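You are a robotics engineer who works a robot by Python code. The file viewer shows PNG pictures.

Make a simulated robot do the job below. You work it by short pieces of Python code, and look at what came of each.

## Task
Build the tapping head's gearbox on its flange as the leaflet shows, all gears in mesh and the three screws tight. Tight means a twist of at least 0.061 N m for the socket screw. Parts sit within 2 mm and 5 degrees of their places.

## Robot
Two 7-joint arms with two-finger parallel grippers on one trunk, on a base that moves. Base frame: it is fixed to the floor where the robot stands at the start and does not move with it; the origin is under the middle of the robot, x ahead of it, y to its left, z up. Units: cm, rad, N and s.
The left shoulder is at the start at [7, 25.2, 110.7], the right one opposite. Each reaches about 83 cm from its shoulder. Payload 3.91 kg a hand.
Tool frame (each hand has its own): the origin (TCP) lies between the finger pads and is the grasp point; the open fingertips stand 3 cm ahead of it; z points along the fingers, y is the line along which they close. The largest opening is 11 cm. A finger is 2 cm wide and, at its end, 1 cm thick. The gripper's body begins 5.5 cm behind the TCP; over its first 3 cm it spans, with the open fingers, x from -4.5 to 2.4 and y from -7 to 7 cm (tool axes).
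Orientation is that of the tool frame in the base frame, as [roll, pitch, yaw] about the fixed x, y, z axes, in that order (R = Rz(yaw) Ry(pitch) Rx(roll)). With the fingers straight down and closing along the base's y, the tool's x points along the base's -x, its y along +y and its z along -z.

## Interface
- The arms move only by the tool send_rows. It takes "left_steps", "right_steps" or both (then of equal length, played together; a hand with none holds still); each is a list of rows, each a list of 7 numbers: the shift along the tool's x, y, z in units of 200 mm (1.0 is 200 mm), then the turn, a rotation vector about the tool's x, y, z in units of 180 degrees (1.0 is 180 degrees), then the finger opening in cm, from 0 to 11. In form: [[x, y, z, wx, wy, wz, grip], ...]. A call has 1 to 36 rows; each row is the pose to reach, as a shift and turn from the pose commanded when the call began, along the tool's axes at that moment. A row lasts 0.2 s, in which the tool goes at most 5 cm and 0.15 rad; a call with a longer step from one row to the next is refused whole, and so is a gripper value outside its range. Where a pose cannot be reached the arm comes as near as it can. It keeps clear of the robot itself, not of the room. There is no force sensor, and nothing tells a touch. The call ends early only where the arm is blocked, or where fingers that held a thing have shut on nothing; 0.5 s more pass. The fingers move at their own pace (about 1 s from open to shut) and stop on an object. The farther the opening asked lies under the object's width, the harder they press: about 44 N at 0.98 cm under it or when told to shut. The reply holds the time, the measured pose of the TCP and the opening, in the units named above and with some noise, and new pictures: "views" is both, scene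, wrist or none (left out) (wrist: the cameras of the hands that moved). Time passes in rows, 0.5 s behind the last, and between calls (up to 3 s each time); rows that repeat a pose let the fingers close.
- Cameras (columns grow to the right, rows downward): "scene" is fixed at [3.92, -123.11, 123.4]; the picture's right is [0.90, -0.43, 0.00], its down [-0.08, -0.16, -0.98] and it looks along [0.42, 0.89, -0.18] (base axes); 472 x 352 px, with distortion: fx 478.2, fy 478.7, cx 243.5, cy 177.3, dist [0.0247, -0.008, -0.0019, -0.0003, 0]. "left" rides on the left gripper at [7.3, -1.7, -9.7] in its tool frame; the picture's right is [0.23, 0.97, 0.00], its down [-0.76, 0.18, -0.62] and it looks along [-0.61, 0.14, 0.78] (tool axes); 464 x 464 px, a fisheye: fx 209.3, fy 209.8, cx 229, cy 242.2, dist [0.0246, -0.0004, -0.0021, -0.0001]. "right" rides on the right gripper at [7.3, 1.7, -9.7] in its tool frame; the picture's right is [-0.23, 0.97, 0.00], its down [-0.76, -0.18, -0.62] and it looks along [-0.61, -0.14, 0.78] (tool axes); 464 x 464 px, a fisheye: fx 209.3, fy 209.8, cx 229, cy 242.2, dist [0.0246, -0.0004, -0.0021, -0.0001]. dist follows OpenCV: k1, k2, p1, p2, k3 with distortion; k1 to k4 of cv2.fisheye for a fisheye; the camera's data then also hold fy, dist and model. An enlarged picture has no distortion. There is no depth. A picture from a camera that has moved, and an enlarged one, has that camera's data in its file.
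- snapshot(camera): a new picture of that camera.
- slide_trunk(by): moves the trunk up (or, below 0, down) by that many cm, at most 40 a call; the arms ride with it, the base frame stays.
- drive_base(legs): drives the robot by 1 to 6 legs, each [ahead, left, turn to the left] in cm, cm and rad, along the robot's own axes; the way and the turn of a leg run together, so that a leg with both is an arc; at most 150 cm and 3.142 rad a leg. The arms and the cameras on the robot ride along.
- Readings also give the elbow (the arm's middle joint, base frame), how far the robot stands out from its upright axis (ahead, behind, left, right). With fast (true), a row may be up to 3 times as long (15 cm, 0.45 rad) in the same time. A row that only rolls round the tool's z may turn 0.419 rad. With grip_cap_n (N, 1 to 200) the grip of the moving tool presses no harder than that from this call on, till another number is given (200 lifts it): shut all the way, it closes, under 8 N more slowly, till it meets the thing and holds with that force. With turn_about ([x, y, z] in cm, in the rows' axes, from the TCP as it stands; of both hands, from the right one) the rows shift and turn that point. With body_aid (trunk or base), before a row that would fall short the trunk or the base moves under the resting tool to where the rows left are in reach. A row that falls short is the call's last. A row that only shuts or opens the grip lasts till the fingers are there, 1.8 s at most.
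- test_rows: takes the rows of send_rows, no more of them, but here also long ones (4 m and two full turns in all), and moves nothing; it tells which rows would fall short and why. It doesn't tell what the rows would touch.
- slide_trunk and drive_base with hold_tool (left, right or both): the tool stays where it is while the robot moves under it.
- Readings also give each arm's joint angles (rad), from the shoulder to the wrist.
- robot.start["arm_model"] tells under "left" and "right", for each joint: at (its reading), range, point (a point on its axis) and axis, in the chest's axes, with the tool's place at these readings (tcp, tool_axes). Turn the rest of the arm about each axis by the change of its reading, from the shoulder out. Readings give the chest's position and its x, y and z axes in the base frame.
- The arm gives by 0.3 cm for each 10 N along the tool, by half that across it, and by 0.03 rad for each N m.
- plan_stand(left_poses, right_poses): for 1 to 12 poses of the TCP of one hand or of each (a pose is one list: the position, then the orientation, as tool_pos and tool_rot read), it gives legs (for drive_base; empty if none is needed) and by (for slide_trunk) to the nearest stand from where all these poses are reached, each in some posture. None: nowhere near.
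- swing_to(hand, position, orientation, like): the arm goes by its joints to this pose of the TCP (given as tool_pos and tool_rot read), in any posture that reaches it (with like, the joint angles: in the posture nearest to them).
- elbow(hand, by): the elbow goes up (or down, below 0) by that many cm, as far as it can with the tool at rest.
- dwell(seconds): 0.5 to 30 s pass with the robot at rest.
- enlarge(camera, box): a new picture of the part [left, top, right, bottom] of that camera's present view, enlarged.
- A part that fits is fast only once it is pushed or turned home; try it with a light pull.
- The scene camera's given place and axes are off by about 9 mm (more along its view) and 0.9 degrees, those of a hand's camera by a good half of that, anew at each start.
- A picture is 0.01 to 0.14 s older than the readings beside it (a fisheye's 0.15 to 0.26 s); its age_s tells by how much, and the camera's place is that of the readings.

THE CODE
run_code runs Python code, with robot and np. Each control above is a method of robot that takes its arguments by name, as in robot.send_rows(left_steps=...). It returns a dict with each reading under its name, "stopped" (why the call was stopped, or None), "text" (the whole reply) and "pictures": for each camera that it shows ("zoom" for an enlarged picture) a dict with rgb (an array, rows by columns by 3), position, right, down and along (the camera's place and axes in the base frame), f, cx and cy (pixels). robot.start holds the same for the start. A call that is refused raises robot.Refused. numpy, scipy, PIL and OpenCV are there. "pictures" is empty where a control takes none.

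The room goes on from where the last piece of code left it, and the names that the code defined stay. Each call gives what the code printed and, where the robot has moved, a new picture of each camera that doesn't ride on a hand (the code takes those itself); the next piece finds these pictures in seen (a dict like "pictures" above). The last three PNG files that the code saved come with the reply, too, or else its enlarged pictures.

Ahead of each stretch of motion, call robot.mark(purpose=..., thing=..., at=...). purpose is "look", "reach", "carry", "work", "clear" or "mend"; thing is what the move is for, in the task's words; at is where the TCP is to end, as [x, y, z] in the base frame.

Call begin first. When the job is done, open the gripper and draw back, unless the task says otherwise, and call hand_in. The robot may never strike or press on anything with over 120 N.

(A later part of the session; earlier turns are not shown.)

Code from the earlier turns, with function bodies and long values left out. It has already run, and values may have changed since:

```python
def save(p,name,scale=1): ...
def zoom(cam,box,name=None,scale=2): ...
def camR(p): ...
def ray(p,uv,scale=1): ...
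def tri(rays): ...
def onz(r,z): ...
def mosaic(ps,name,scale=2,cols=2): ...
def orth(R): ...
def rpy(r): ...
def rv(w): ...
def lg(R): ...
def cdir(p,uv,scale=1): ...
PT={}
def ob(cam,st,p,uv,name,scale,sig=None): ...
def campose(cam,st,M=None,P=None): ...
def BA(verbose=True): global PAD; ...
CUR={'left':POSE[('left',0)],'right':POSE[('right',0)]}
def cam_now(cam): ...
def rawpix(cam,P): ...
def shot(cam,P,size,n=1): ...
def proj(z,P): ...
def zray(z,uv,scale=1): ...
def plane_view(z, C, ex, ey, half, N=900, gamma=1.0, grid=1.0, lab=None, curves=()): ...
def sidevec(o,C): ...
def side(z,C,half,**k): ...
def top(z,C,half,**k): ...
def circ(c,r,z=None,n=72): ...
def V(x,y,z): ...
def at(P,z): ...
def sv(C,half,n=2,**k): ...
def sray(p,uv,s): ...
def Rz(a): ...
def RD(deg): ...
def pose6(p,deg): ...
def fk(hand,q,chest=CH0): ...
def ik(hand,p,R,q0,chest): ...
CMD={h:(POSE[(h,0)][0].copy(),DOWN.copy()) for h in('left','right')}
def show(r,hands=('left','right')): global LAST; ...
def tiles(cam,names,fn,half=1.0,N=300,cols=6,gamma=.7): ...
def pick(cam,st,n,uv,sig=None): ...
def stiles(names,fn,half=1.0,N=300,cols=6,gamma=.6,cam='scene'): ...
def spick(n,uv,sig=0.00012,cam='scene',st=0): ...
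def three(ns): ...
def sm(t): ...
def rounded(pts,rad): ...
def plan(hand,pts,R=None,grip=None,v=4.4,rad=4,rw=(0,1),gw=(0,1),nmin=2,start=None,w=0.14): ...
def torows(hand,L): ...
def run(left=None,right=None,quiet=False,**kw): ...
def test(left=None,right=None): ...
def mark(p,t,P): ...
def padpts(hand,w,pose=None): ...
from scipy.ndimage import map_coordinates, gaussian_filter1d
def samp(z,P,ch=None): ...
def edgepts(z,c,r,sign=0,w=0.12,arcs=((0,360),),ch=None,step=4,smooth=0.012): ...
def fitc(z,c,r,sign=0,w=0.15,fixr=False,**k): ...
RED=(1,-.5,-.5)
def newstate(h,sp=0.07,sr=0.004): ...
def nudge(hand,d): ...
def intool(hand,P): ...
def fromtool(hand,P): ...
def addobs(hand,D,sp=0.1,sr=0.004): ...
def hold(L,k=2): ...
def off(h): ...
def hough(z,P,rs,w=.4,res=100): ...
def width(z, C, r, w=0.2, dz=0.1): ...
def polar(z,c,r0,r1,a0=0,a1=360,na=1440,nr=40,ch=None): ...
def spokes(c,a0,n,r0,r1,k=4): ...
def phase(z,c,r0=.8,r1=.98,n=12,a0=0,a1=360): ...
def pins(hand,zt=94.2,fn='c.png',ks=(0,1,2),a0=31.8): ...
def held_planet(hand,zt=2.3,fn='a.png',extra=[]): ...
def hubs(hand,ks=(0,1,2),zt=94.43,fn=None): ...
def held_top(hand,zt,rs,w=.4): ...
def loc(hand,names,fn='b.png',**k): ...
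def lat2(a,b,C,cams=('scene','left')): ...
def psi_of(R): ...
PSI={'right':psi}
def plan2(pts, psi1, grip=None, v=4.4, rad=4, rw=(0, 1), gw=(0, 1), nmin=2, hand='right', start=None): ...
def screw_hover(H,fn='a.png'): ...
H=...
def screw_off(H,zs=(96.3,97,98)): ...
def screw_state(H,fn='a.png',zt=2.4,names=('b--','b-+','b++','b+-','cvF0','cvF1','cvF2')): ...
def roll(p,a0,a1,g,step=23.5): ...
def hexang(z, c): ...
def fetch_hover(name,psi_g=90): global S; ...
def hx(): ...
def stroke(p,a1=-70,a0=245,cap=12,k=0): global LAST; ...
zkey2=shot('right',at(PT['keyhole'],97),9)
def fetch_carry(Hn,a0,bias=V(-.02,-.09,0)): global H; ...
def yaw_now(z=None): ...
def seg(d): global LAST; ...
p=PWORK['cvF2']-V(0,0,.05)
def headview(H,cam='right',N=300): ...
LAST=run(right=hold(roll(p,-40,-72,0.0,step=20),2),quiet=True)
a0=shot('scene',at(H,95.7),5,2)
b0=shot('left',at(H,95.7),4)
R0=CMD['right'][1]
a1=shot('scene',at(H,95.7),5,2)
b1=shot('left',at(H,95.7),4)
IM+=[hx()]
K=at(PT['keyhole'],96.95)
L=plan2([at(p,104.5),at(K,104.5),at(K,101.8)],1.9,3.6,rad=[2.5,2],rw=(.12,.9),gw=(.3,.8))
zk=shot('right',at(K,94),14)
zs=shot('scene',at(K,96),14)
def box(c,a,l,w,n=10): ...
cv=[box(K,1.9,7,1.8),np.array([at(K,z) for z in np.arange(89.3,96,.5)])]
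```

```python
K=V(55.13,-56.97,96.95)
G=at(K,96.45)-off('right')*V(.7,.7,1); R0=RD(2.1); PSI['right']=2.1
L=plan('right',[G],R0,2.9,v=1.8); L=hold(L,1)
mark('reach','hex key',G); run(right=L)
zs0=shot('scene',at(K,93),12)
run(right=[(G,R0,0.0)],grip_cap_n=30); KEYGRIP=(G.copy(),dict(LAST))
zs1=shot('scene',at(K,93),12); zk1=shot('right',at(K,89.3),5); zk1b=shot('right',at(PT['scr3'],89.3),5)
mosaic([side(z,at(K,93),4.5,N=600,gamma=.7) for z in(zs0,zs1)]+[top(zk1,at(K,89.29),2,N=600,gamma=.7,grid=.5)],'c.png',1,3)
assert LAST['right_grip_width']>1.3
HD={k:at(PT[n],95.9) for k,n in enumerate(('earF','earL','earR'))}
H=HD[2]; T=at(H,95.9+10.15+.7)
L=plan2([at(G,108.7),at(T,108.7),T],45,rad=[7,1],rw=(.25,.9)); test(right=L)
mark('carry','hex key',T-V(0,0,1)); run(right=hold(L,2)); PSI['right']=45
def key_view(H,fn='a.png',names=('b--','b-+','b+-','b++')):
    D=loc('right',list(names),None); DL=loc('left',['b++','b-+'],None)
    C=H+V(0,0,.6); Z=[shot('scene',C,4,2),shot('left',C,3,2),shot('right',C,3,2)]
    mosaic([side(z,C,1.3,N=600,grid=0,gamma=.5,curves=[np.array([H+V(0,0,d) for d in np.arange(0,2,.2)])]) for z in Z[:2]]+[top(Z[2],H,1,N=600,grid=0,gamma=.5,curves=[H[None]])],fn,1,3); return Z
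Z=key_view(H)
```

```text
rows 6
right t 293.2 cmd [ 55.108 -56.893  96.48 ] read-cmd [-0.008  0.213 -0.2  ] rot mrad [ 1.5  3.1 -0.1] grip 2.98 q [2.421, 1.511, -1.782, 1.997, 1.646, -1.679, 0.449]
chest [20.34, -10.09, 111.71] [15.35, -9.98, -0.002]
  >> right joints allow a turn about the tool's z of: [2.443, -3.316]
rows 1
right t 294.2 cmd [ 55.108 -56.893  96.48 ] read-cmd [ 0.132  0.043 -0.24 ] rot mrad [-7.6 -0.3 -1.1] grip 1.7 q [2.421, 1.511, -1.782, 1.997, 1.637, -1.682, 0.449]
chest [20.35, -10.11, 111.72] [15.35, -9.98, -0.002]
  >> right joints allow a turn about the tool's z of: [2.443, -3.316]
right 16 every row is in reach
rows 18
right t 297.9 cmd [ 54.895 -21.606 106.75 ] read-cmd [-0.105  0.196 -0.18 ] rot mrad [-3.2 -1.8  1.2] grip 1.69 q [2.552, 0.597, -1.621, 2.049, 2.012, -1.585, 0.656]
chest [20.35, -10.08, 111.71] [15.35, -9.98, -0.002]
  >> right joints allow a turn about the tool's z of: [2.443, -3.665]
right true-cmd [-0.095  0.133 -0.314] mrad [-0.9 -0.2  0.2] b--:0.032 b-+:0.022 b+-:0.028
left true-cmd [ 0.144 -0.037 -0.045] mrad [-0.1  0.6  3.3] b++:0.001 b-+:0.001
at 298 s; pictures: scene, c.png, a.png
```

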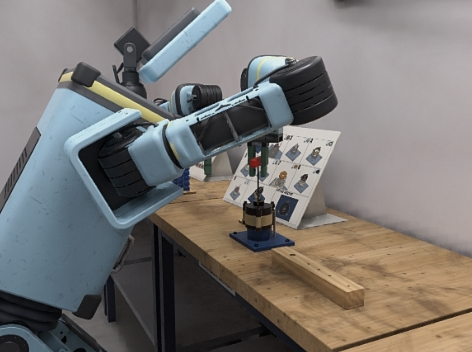

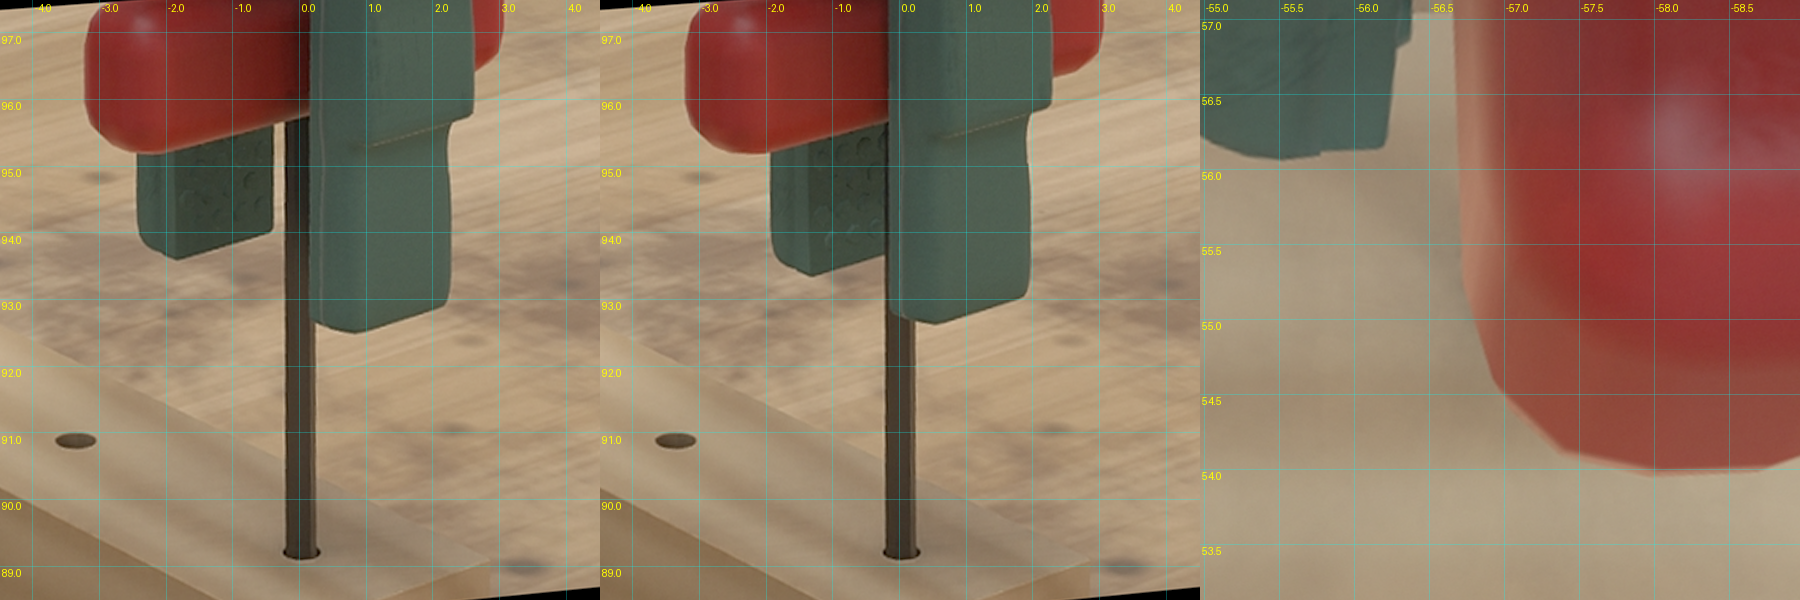

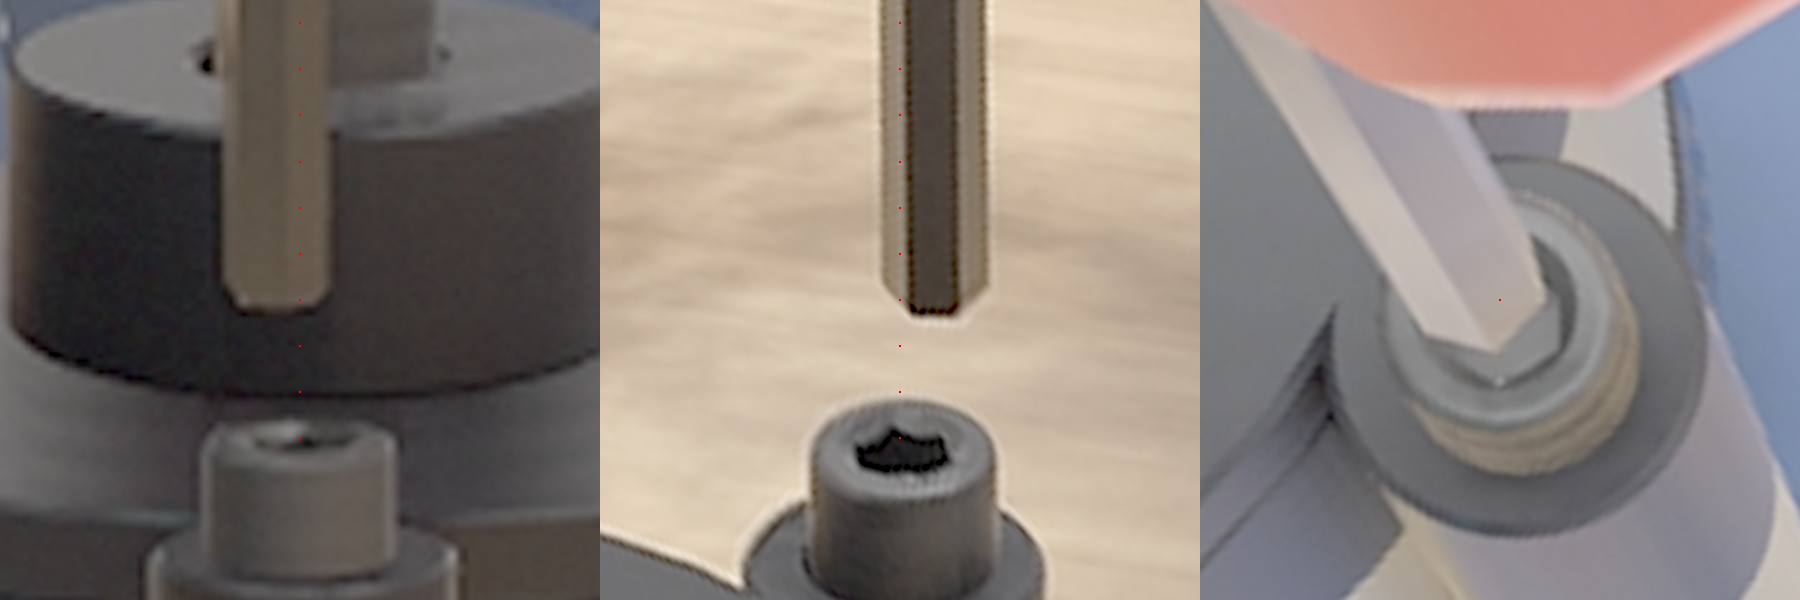

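```python
p=CMD['right'][0]+V(.10,.025,-.40)
mark('work','screw',p-V(0,0,.45)); run(right=hold(plan2([p],28.5,nmin=3),2)); PSI['right']=28.5
Z=key_view(H)
```

```text
rows 5
right t 299.0 cmd [ 54.995 -21.581 106.35 ] read-cmd [-0.205  0.121 -0.01 ] rot mrad [-1.8 -2.1  0.2] grip 1.69 q [2.587, 0.595, -1.665, 2.047, 2.026, -1.555, 0.927]
chest [20.48, -10.09, 111.65] [15.35, -9.98, -0.002]
  >> right joints allow a turn about the tool's z of: [2.269, -4.014]
right true-cmd [-0.135  0.018 -0.01 ] mrad [-1.  -1.   0.8] b--:0.007 b-+:0.008
left true-cmd [ 0.115 -0.001 -0.029] mrad [-0.1  0.6  4.3] b++:0.000 b-+:0.000
at 299 s; pictures: scene, a.png
```

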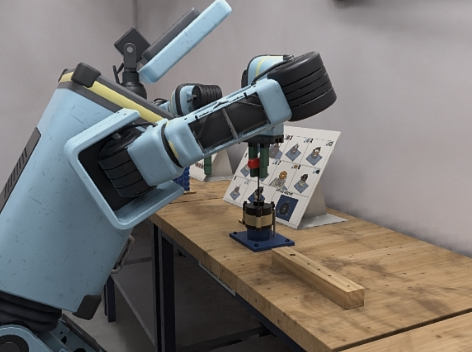

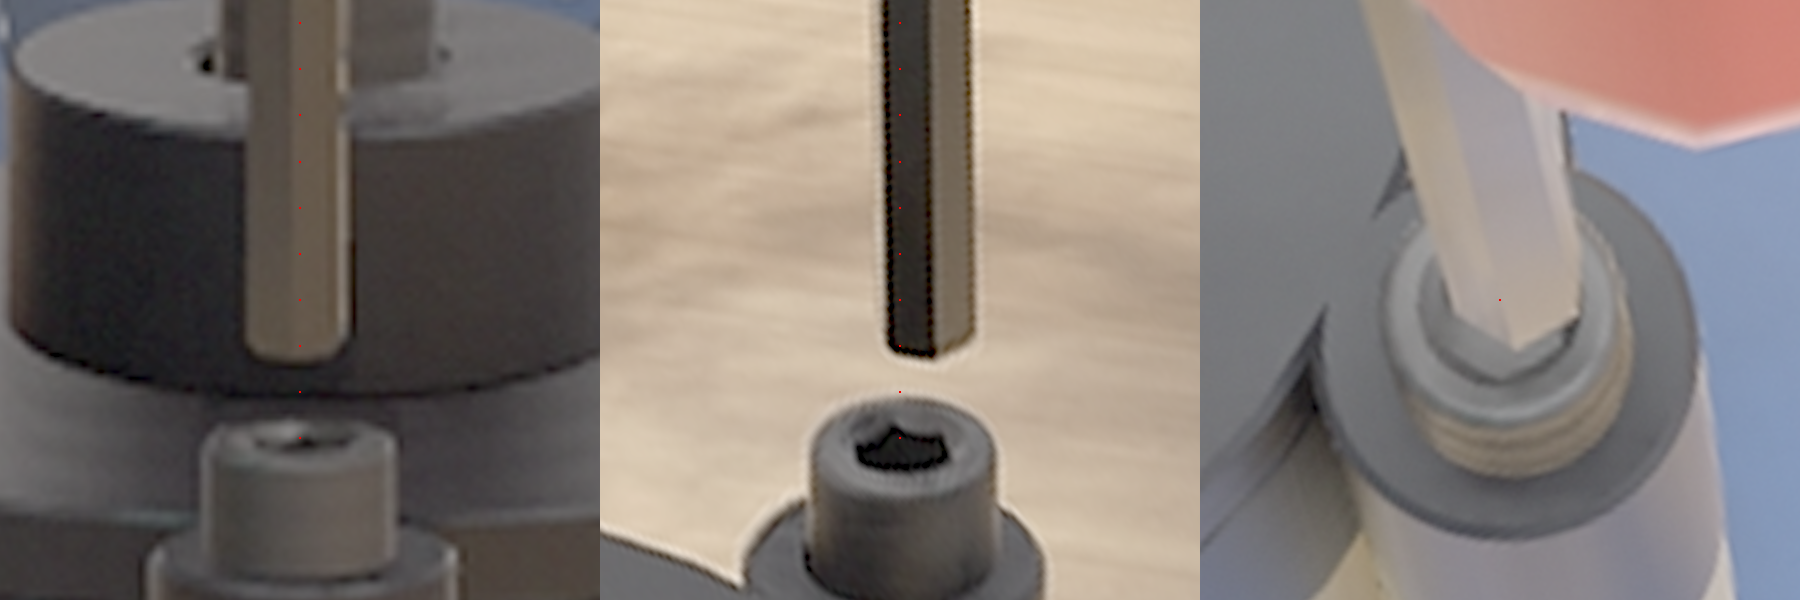

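```python
p=CMD['right'][0]+V(.05,.06,-.32); R0=CMD['right'][1]
mark('work','screw',p-V(0,0,.3)); run(right=hold([(p+V(0,0,.12),R0,0.0),(p,R0,0.0)],2))
Z=key_view(H)
```

```text
rows 4
right t 299.9 cmd [ 55.045 -21.521 106.03 ] read-cmd [-0.095  0.021  0.02 ] rot mrad [-0.5 -0.3  3.2] grip 1.69 q [2.58, 0.595, -1.669, 2.049, 2.019, -1.552, 0.927]
chest [20.48, -10.09, 111.65] [15.35, -9.98, -0.002]
  >> right joints allow a turn about the tool's z of: [2.269, -4.014]
right true-cmd [-0.052 -0.034 -0.011] mrad [-0.3 -0.1  1.9] b--:0.003 b-+:0.003
left true-cmd [ 0.146 -0.024 -0.035] mrad [-0.1  0.6  3.3] b++:0.002 b-+:0.002
at 300 s; pictures: scene, a.png
```

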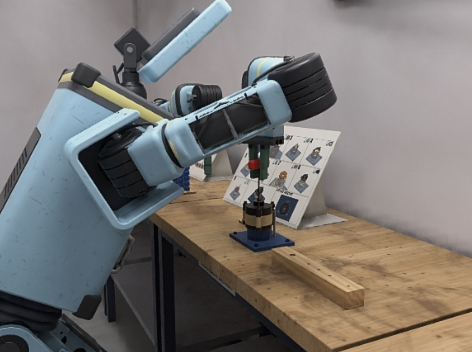

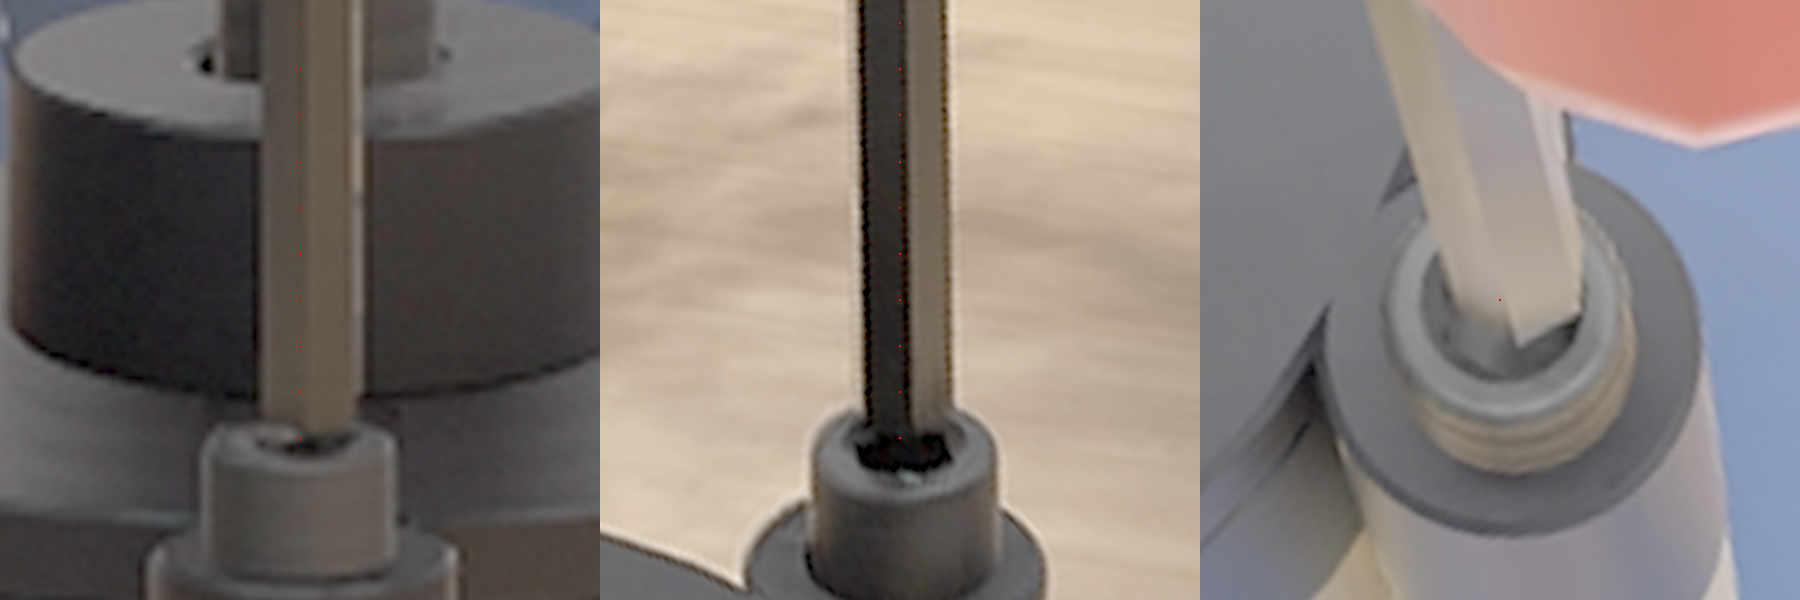

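```python
p=CMD['right'][0]+V(0,.05,-.48); R0=CMD['right'][1]
mark('work','screw',p); run(right=hold([(p+V(0,0,.33),R0,0.0),(p+V(0,0,.15),R0,0.0),(p,R0,0.0)],2))
Z=key_view(H)
def handle_view(N=500):
    P=fromtool('right',V(1.5,0,-1.0)); R=CUR['right'][1]; z=shot('right',P,7)
    return plane_view(z,P,-R[:,1],-R[:,0],3,N=N,grid=0,gamma=.7)
HV0=handle_view(); mosaic([HV0],'b.png',1,1)
```

```text
rows 5
right t 301.0 cmd [ 55.045 -21.471 105.55 ] read-cmd [-0.105 -0.059  0.2  ] rot mrad [-0.  -1.2  3.2] grip 1.69 q [2.574, 0.595, -1.669, 2.053, 2.012, -1.548, 0.929]
chest [20.45, -10.08, 111.65] [15.35, -9.98, -0.002]
  >> right joints allow a turn about the tool's z of: [2.269, -4.014]
right true-cmd [-0.075 -0.02   0.249] mrad [-0.  -0.6  1.8] b--:0.002 b-+:0.002
left true-cmd [ 0.121 -0.009 -0.037] mrad [-0.1  0.6  3.3] b++:0.002 b-+:0.002
at 301 s; pictures: scene, a.png, b.png
```

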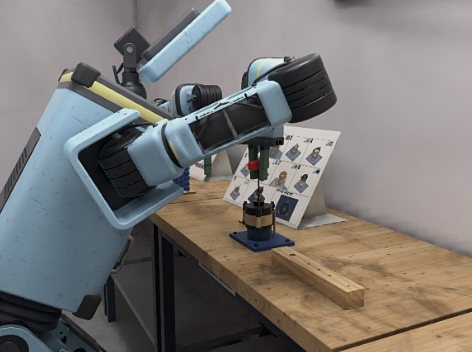

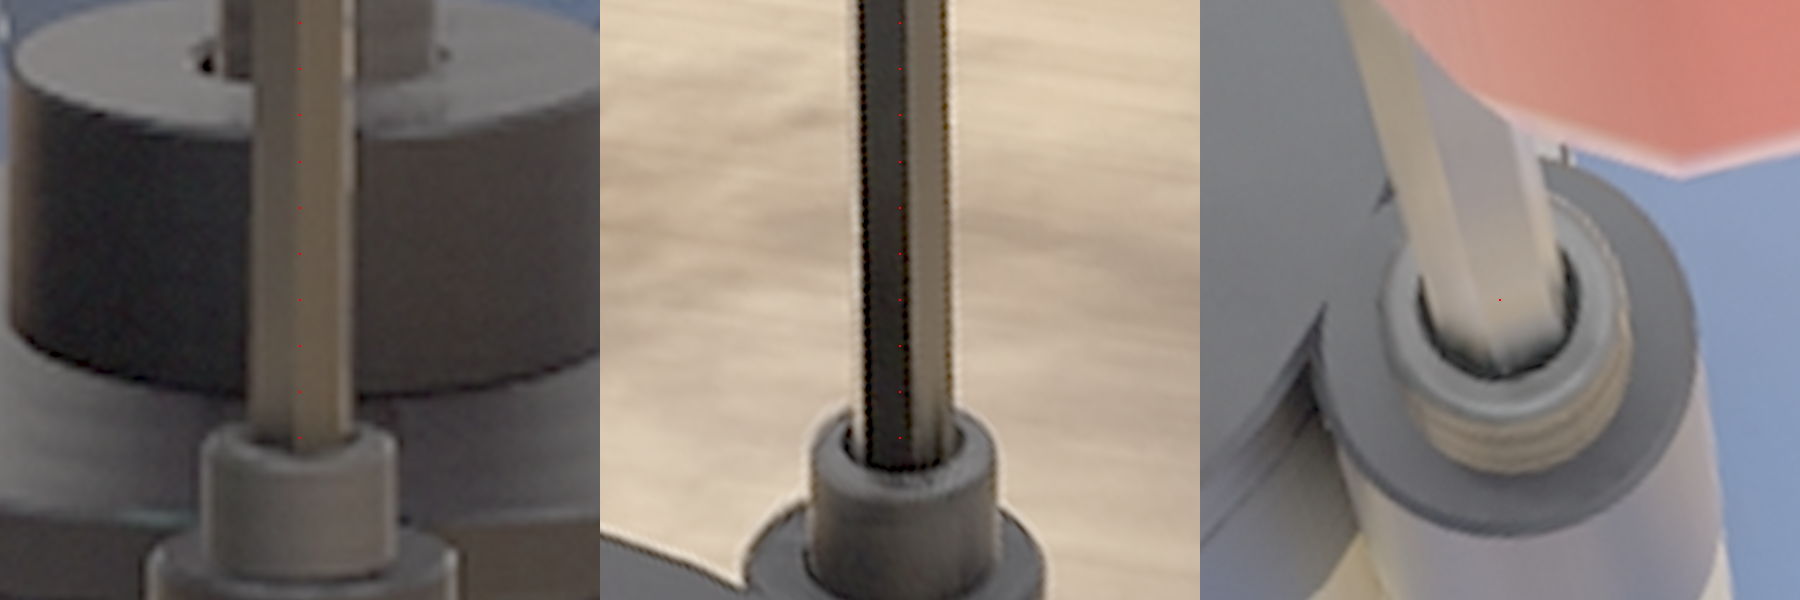

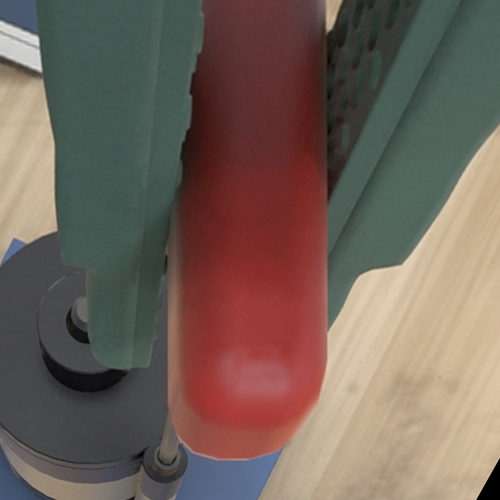

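```python
def twist():
    # sideways place (cm) of the handle's near end in the fingers
    R=CUR['right'][1]; z=shot('right',fromtool('right',V(2.8,-.9,-1.0)),3); t=np.arange(-1.6,-.3,.003); out=[]
    for x in(2.6,2.9):
        P=np.array([fromtool('right',V(x,y,-1.0)) for y in t]); out.append(t[gaussian_filter1d(samp(z,P,RED),6,order=1).argmax()])
    return round(float(np.mean(out)),3)
def kseg(d,dz=0,cap=10):
    global LAST
    a0=PSI['right']; p=CMD['right'][0]+V(0,0,dz)
    L=[(p,RD(a0-d),0.0)] if abs(d)<=8.5 else roll(p,a0,a0-d,0.0,step=20)
    LAST=run(right=hold(L,2),quiet=True,grip_cap_n=cap); PSI['right']=a0-d
    tw=twist(); print('psi',round(a0-d,1),'t',LAST['time'],'grip',LAST['right_grip_width'],'handle',tw,'yaw lag',yaw_now(),'pos',np.array(LAST['right_tool_pos'])-p,LAST['stopped']); return tw
tw0=twist(); print(tw0)
mark('work','screw',p)
tw=kseg(8,.1)
for i in range(2):
    if abs(tw-tw0)>.06: break
    tw=kseg(7)
Z=key_view(H); mosaic([HV0,handle_view()],'b.png',1,2)
```

```text
-0.922
psi 20.5 t 301.7 grip 1.74 handle -0.925 yaw lag [ 0.8  1.3 -0.5] pos [-0.105 -0.079  0.09 ] None
psi 13.5 t 302.4 grip 1.75 handle -0.925 yaw lag [2.  3.6 2.4] pos [-0.105 -0.029  0.09 ] None
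psi 6.5 t 303.1 grip 1.75 handle -0.922 yaw lag [-1.9  0.8 -4.4] pos [-0.155 -0.029 -0.05 ] None
right true-cmd [-0.03  -0.025 -0.095] mrad [-0.4 -1.  -0.8] b--:0.012 b-+:0.019 b++:0.017
left true-cmd [ 0.137 -0.026 -0.061] mrad [-0.1  0.6  4.3] b++:0.001 b-+:0.001
at 303 s; pictures: scene, a.png, b.png
```

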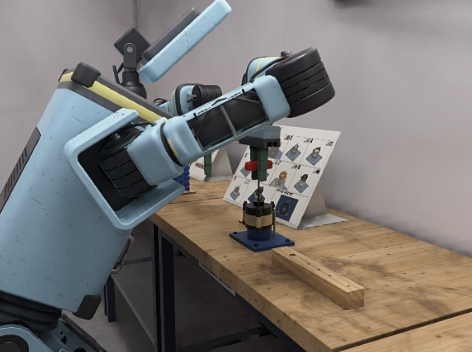

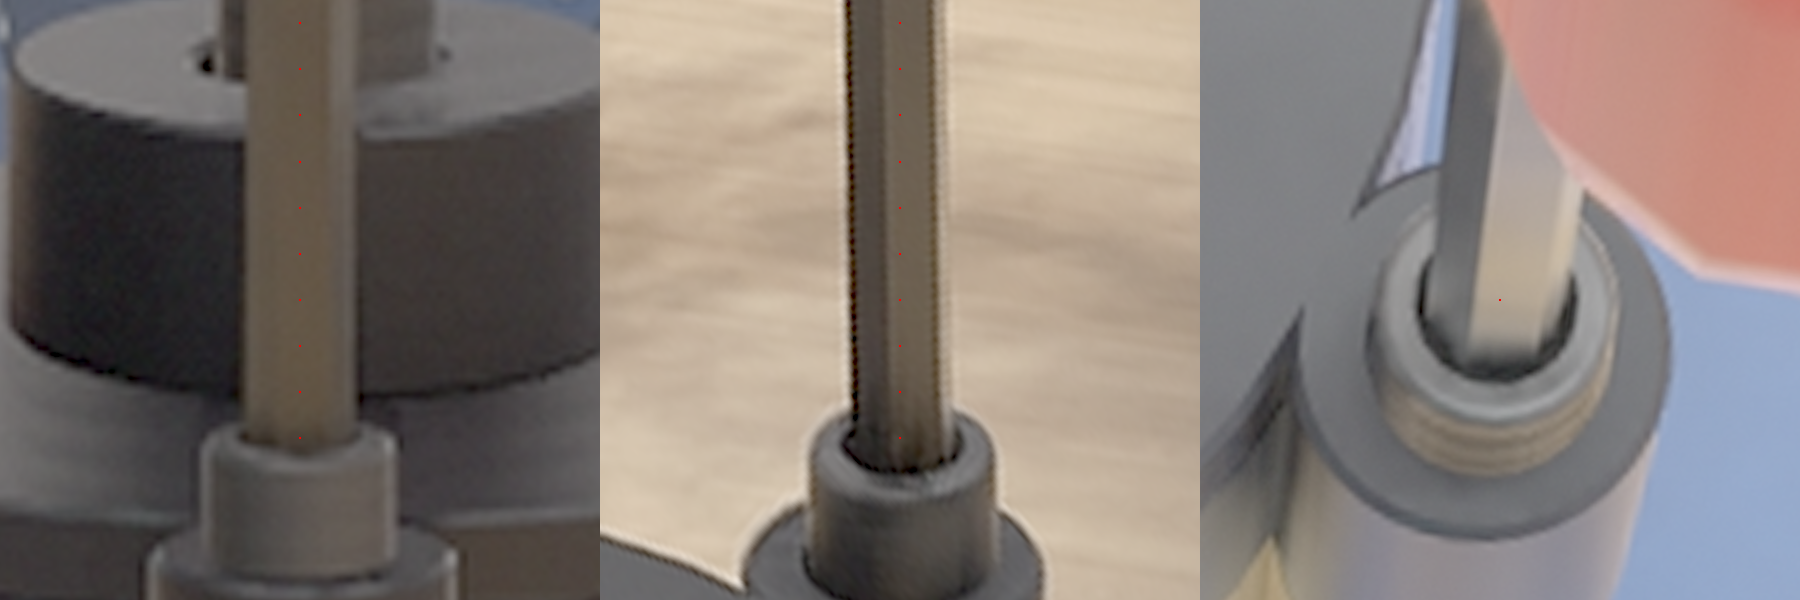

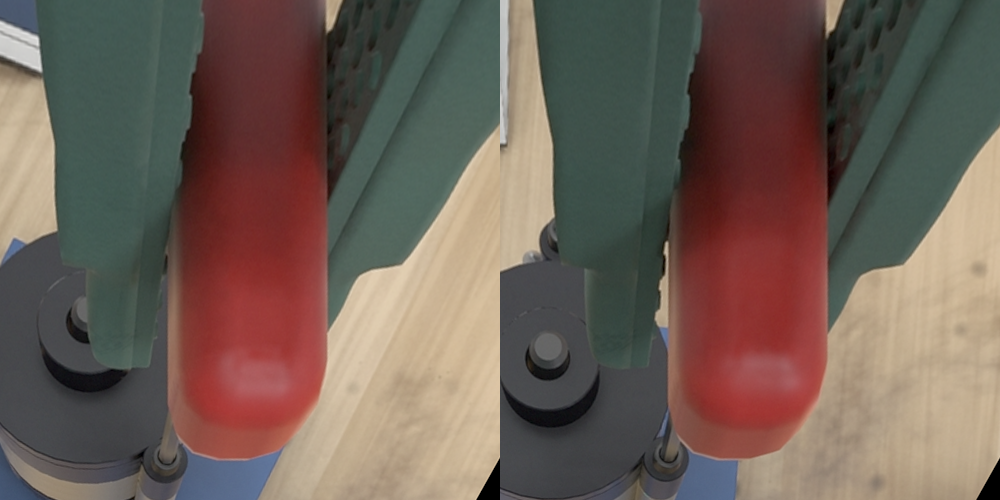

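```python
mark('work','screw',p)
for i in range(5):
    tw=kseg(8,-.08 if i==0 else 0)
    if abs(tw-tw0)>.04: break
Z=key_view(H)
```

```text
psi -1.5 t 303.8 grip 1.75 handle -0.925 yaw lag [4.6 5.4 3.4] pos [-0.155 -0.019  0.03 ] None
psi -9.5 t 304.5 grip 1.75 handle -0.925 yaw lag [1.2 4.  0.6] pos [-0.165 -0.019  0.05 ] None
psi -17.5 t 305.2 grip 1.75 handle -0.973 yaw lag [8.8 9.5 9.8] pos [-0.165 -0.019  0.07 ] None
right true-cmd [-0.033  0.027 -0.007] mrad [-3.1 -0.7 12.7] b--:0.030 b-+:0.007 b+-:0.022 b++:0.013
left true-cmd [ 0.15  -0.061 -0.055] mrad [-0.1  0.6  3.3] b++:0.001 b-+:0.001
at 305 s; pictures: scene, a.png
```

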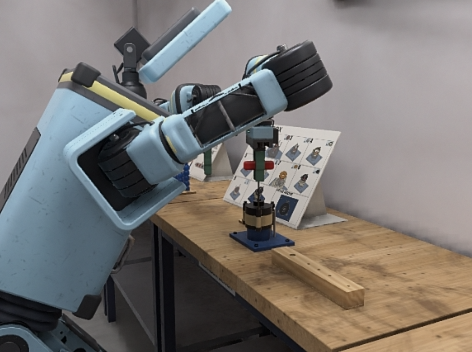

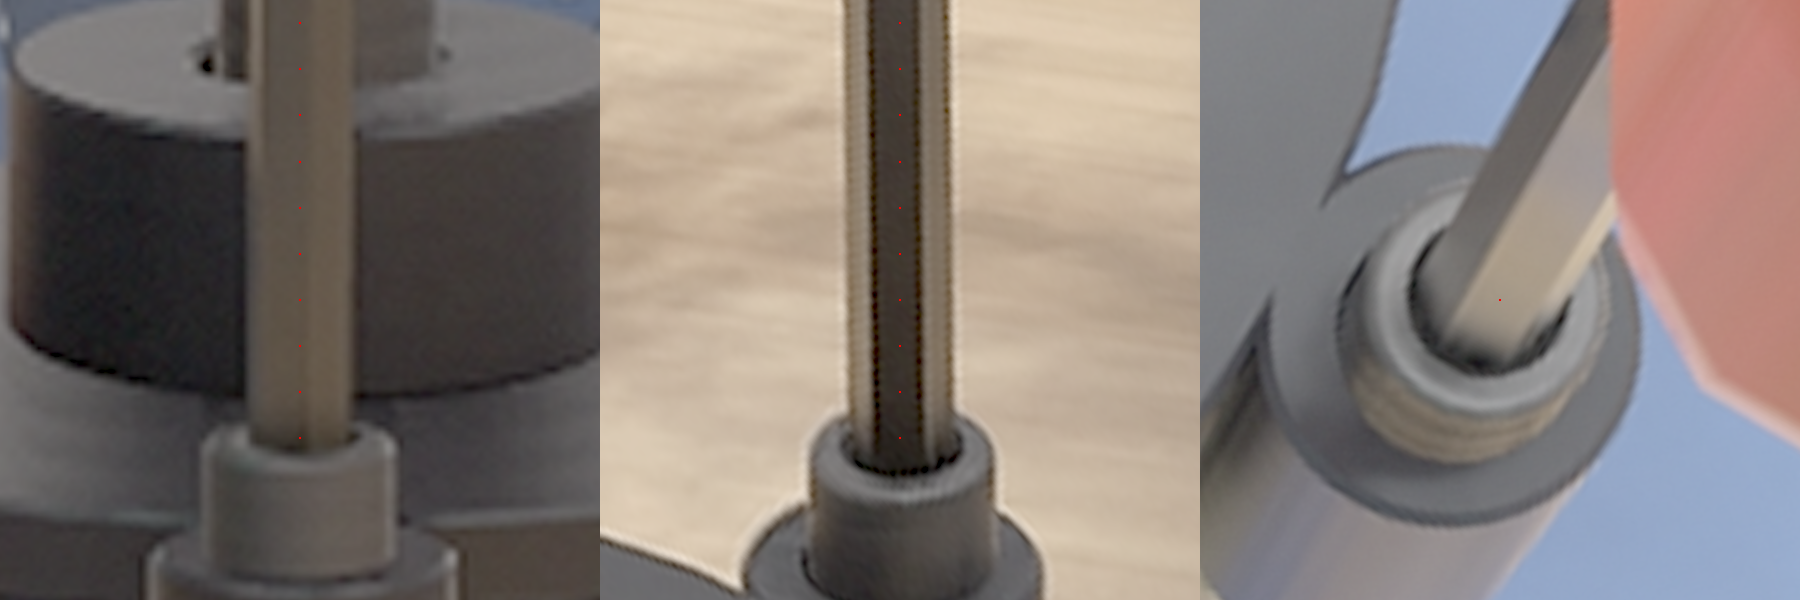

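```python
def key_to(k,a0,bias):
    global H
    p=CMD['right'][0]; a=PSI['right']+7
    H=HD[k]; T=at(H,106.45)+bias
    L=[(p,RD(a),0.0),(p+V(0,0,.4),RD(a+1),0.0),(p+V(0,0,1.0),RD(a+2),0.0)]
    L+=plan2([at(p,108),at(T,108),T],a0,rad=1,rw=(0,.95),start=(L[-1][0],a+2,0.0))
    mark('carry','hex key',at(H,105.7)); run(right=hold(L,2),grip_cap_n=10); PSI['right']=a0
key_to(0,186,V(.03,-.04,0))
Z=key_view(H); print(twist())
mosaic([headview(PT['cvF%d'%k],'left',400) for k in range(3)],'b.png',1,3)
```

```text
rows 33
right t 311.9 cmd [ 60.791 -17.985 106.45 ] read-cmd [-0.041 -0.055 -0.04 ] rot mrad [-0.6 -0.1 -1.7] grip 1.76 q [2.334, 0.443, -1.433, 1.787, 1.848, -1.758, -1.862]
chest [20.48, -10.09, 111.64] [15.35, -9.98, -0.002]
  >> right joints allow a turn about the tool's z of: [5.061, -1.047]
right true-cmd [ 0.029  0.032 -0.151] mrad [-0.5 -0.2 -1.4] b--:0.021 b+-:0.034 b++:0.019
left true-cmd [ 0.164 -0.027 -0.049] mrad [-0.1  0.6  3.3] b++:0.001 b-+:0.001
-0.939
at 312 s; pictures: scene, a.png, b.png
```

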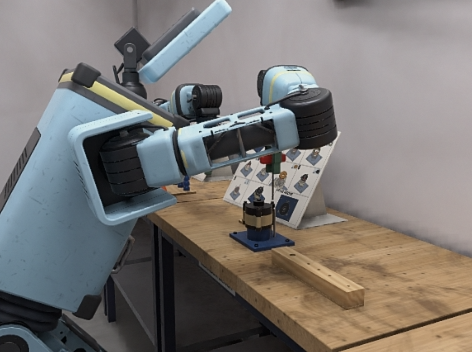

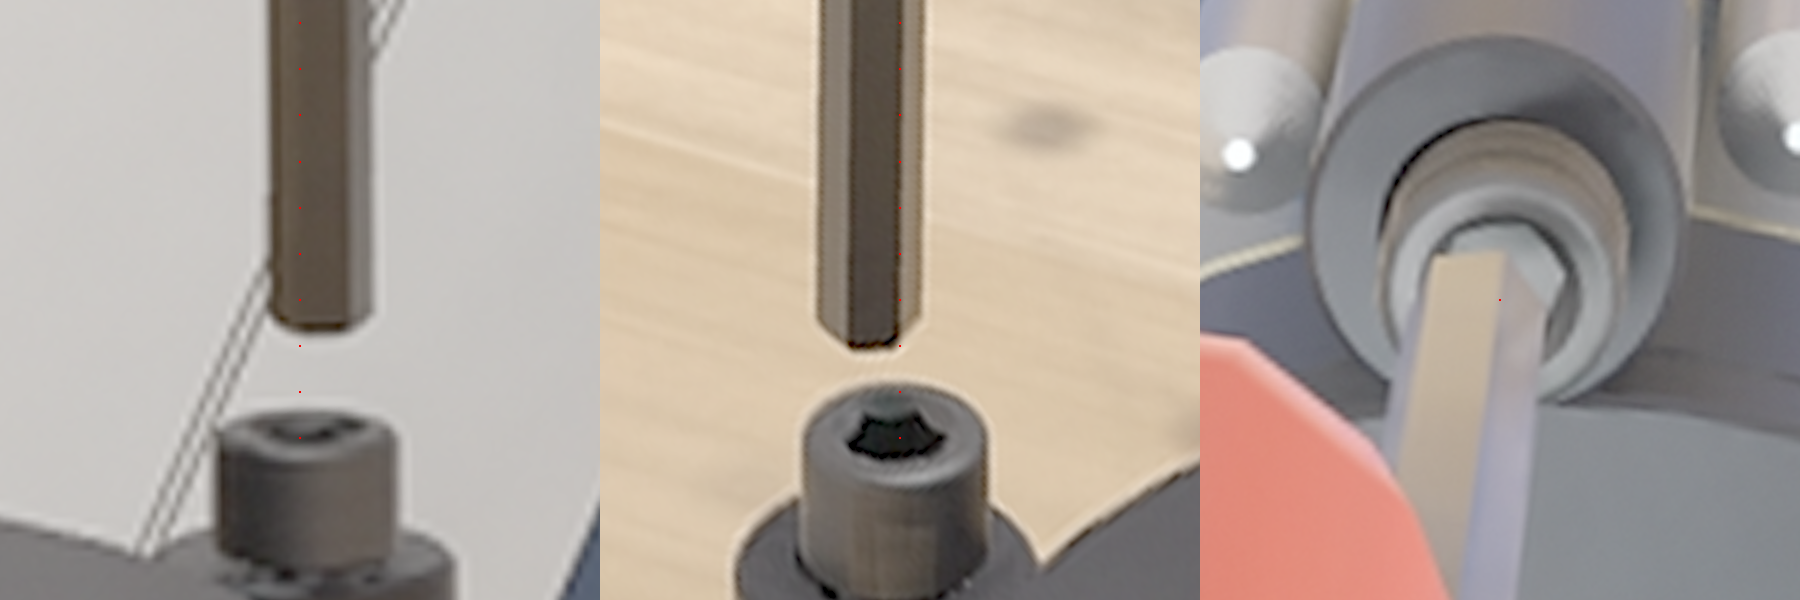

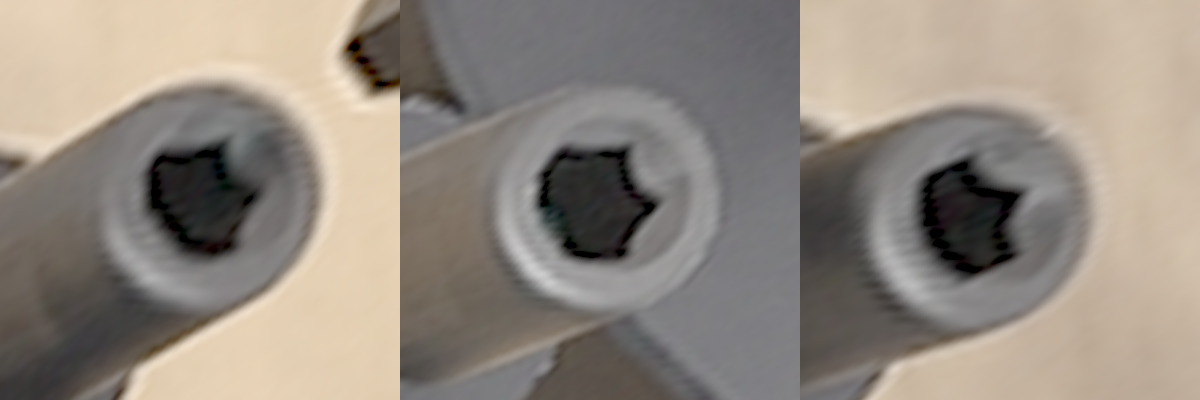

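```python
p=CMD['right'][0]+V(-.07,-.04,-.36)
mark('work','screw',p-V(0,0,.5)); run(right=hold(plan2([p],213,nmin=3),2)); PSI['right']=213
Z=key_view(H)
```

```text
rows 6
right t 313.2 cmd [ 60.721 -18.025 106.09 ] read-cmd [-0.031  0.085  0.1  ] rot mrad [ 2.4 -0.8 -1. ] grip 1.76 q [2.295, 0.44, -1.395, 1.789, 1.822, -1.784, -2.327]
chest [20.48, -10.09, 111.65] [15.35, -9.98, -0.002]
  >> right joints allow a turn about the tool's z of: [5.585, -0.698]
right true-cmd [ 0.093  0.051 -0.069] mrad [ 0.8 -0.6 -1.6] b-+:0.009 b+-:0.018 b++:0.015
left true-cmd [ 0.163 -0.041 -0.07 ] mrad [-0.1  0.6  3.3] b++:0.001 b-+:0.001
at 313 s; pictures: scene, a.png
```

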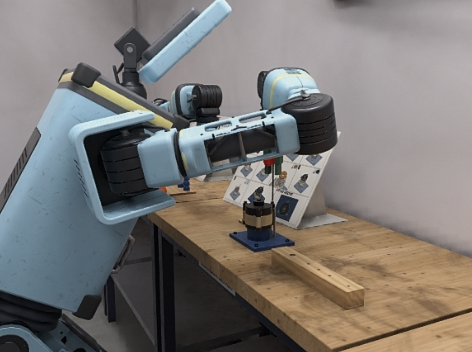

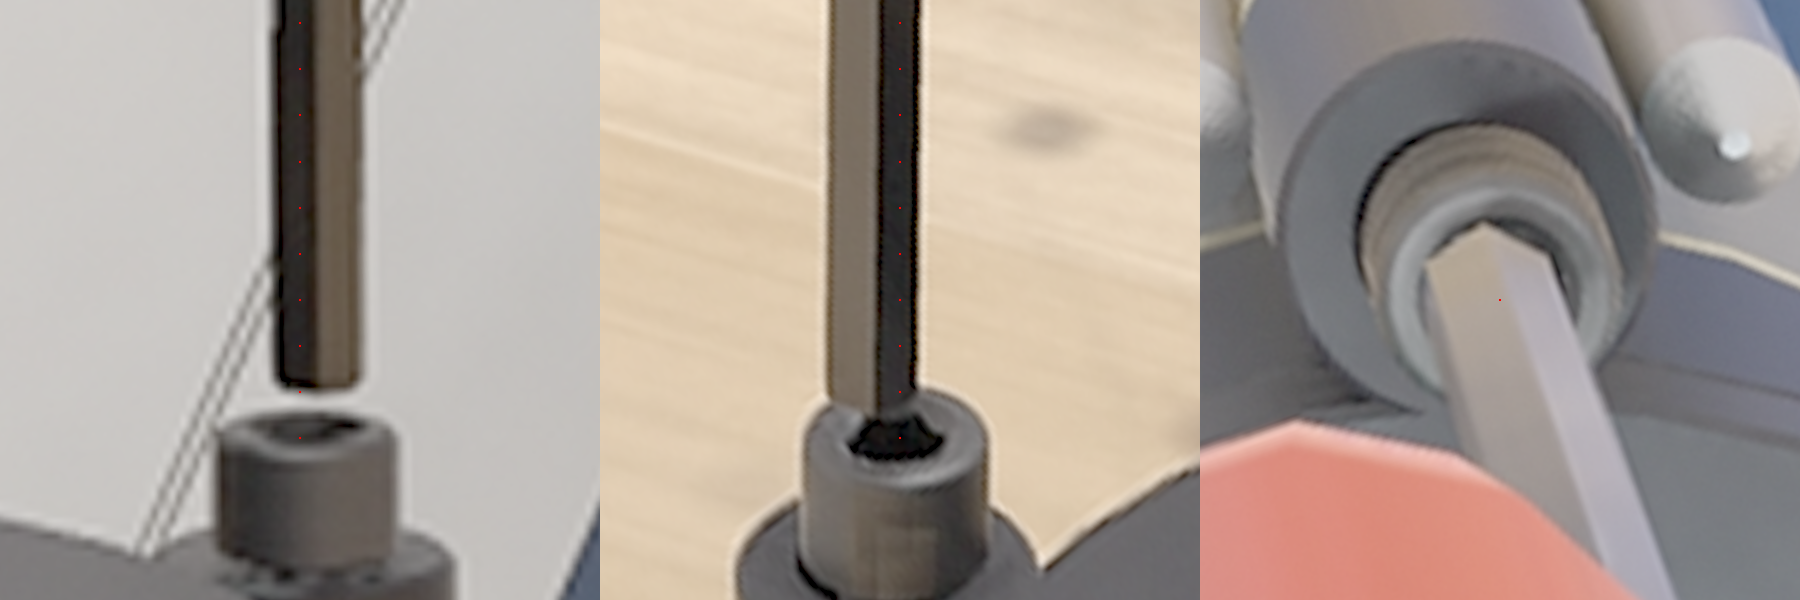

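```python
p=at(CMD['right'][0]+V(-.07,-.04,0),105.56); R0=CMD['right'][1]
mark('work','screw',p); run(right=hold([(p+V(0,0,d),R0,0.0) for d in(.45,.3,.15,0)],2))
Z=key_view(H); print(CUR['right'][0],twist())
```

```text
rows 6
right t 314.5 cmd [ 60.651 -18.065 105.56 ] read-cmd [ 0.019 -0.045  0.15 ] rot mrad [ 1.7 -3.7 -2. ] grip 1.75 q [2.288, 0.445, -1.396, 1.805, 1.815, -1.777, -2.318]
chest [20.48, -10.08, 111.65] [15.35, -9.98, -0.002]
  >> right joints allow a turn about the tool's z of: [5.585, -0.698]
right true-cmd [ 0.024  0.07  -0.009] mrad [ 0.2 -2.2 -3. ] b-+:0.013 b+-:0.031 b++:0.020
left true-cmd [ 0.159 -0.023 -0.043] mrad [-0.1  0.6  3.3] b++:0.001 b-+:0.001
[ 60.674 -17.995 105.551] -0.937
at 315 s; pictures: scene, a.png
```

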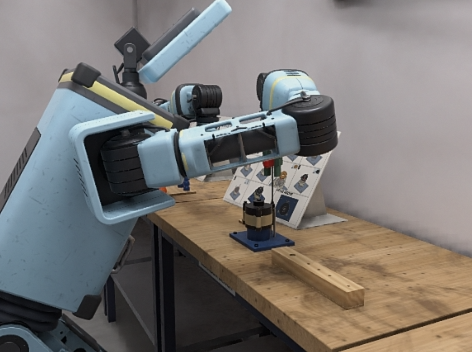

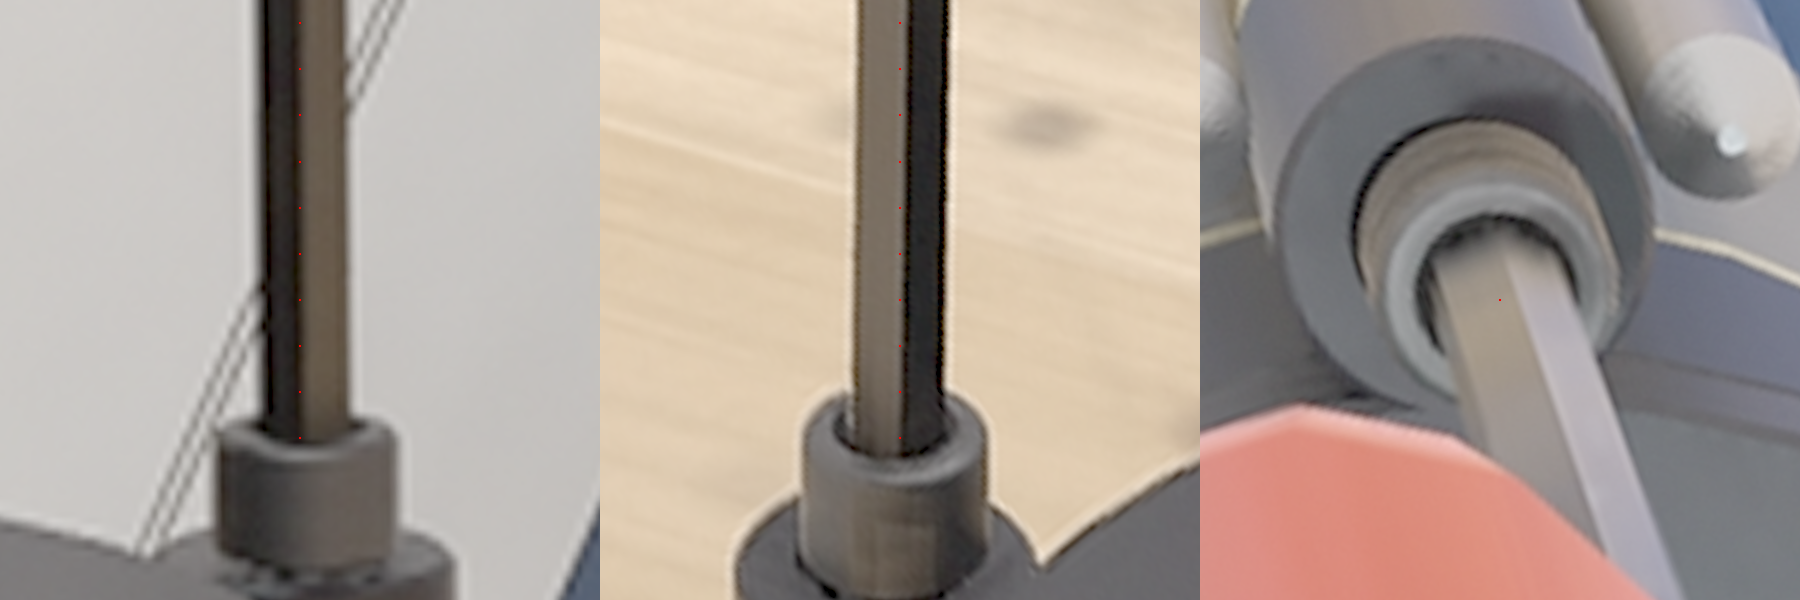

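```python
def head_z(H):
    z=shot('scene',H,3,2); return side(z,H-V(0,0,.2),.6,N=300,grid=.1,gamma=.5)
tw0=twist(); IM=[head_z(H)]
mark('work','screw',p)
tw=kseg(100); IM.append(head_z(H))
for i in range(4):
    if abs(tw-tw0)>.03: break
    tw=kseg(14); IM.append(head_z(H))
mosaic(IM+[head_z(HD[2])],'a.png',1,7)
```

```text
psi 113 t 316.2 grip 1.76 handle -0.924 yaw lag [-7.6 -5.1 -6.9] pos [-0.081  0.125  0.12 ] None
psi 99 t 317.1 grip 1.76 handle -0.907 yaw lag [-2.3  0.2 -2.4] pos [-0.161  0.135  0.04 ] None
at 317 s; pictures: scene
```

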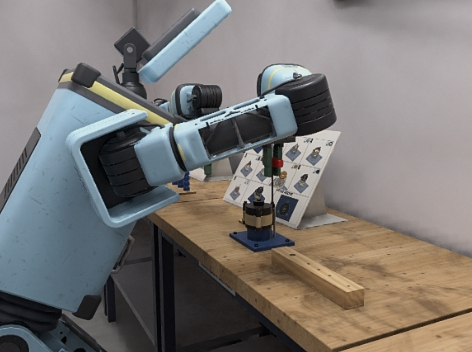

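```python
mosaic(IM+[head_z(HD[2]),head_z(HD[1])],'a.png',1.2,5)
Z=key_view(H,'b.png')
```

```text
right true-cmd [-0.045  0.055 -0.168] mrad [ 0.8 -1.7 -0.1] b--:0.013 b+-:0.013
left true-cmd [ 0.165 -0.02  -0.065] mrad [-0.1  0.5  3.2] b++:0.001 b-+:0.001
at 317 s; pictures: a.png, b.png
```

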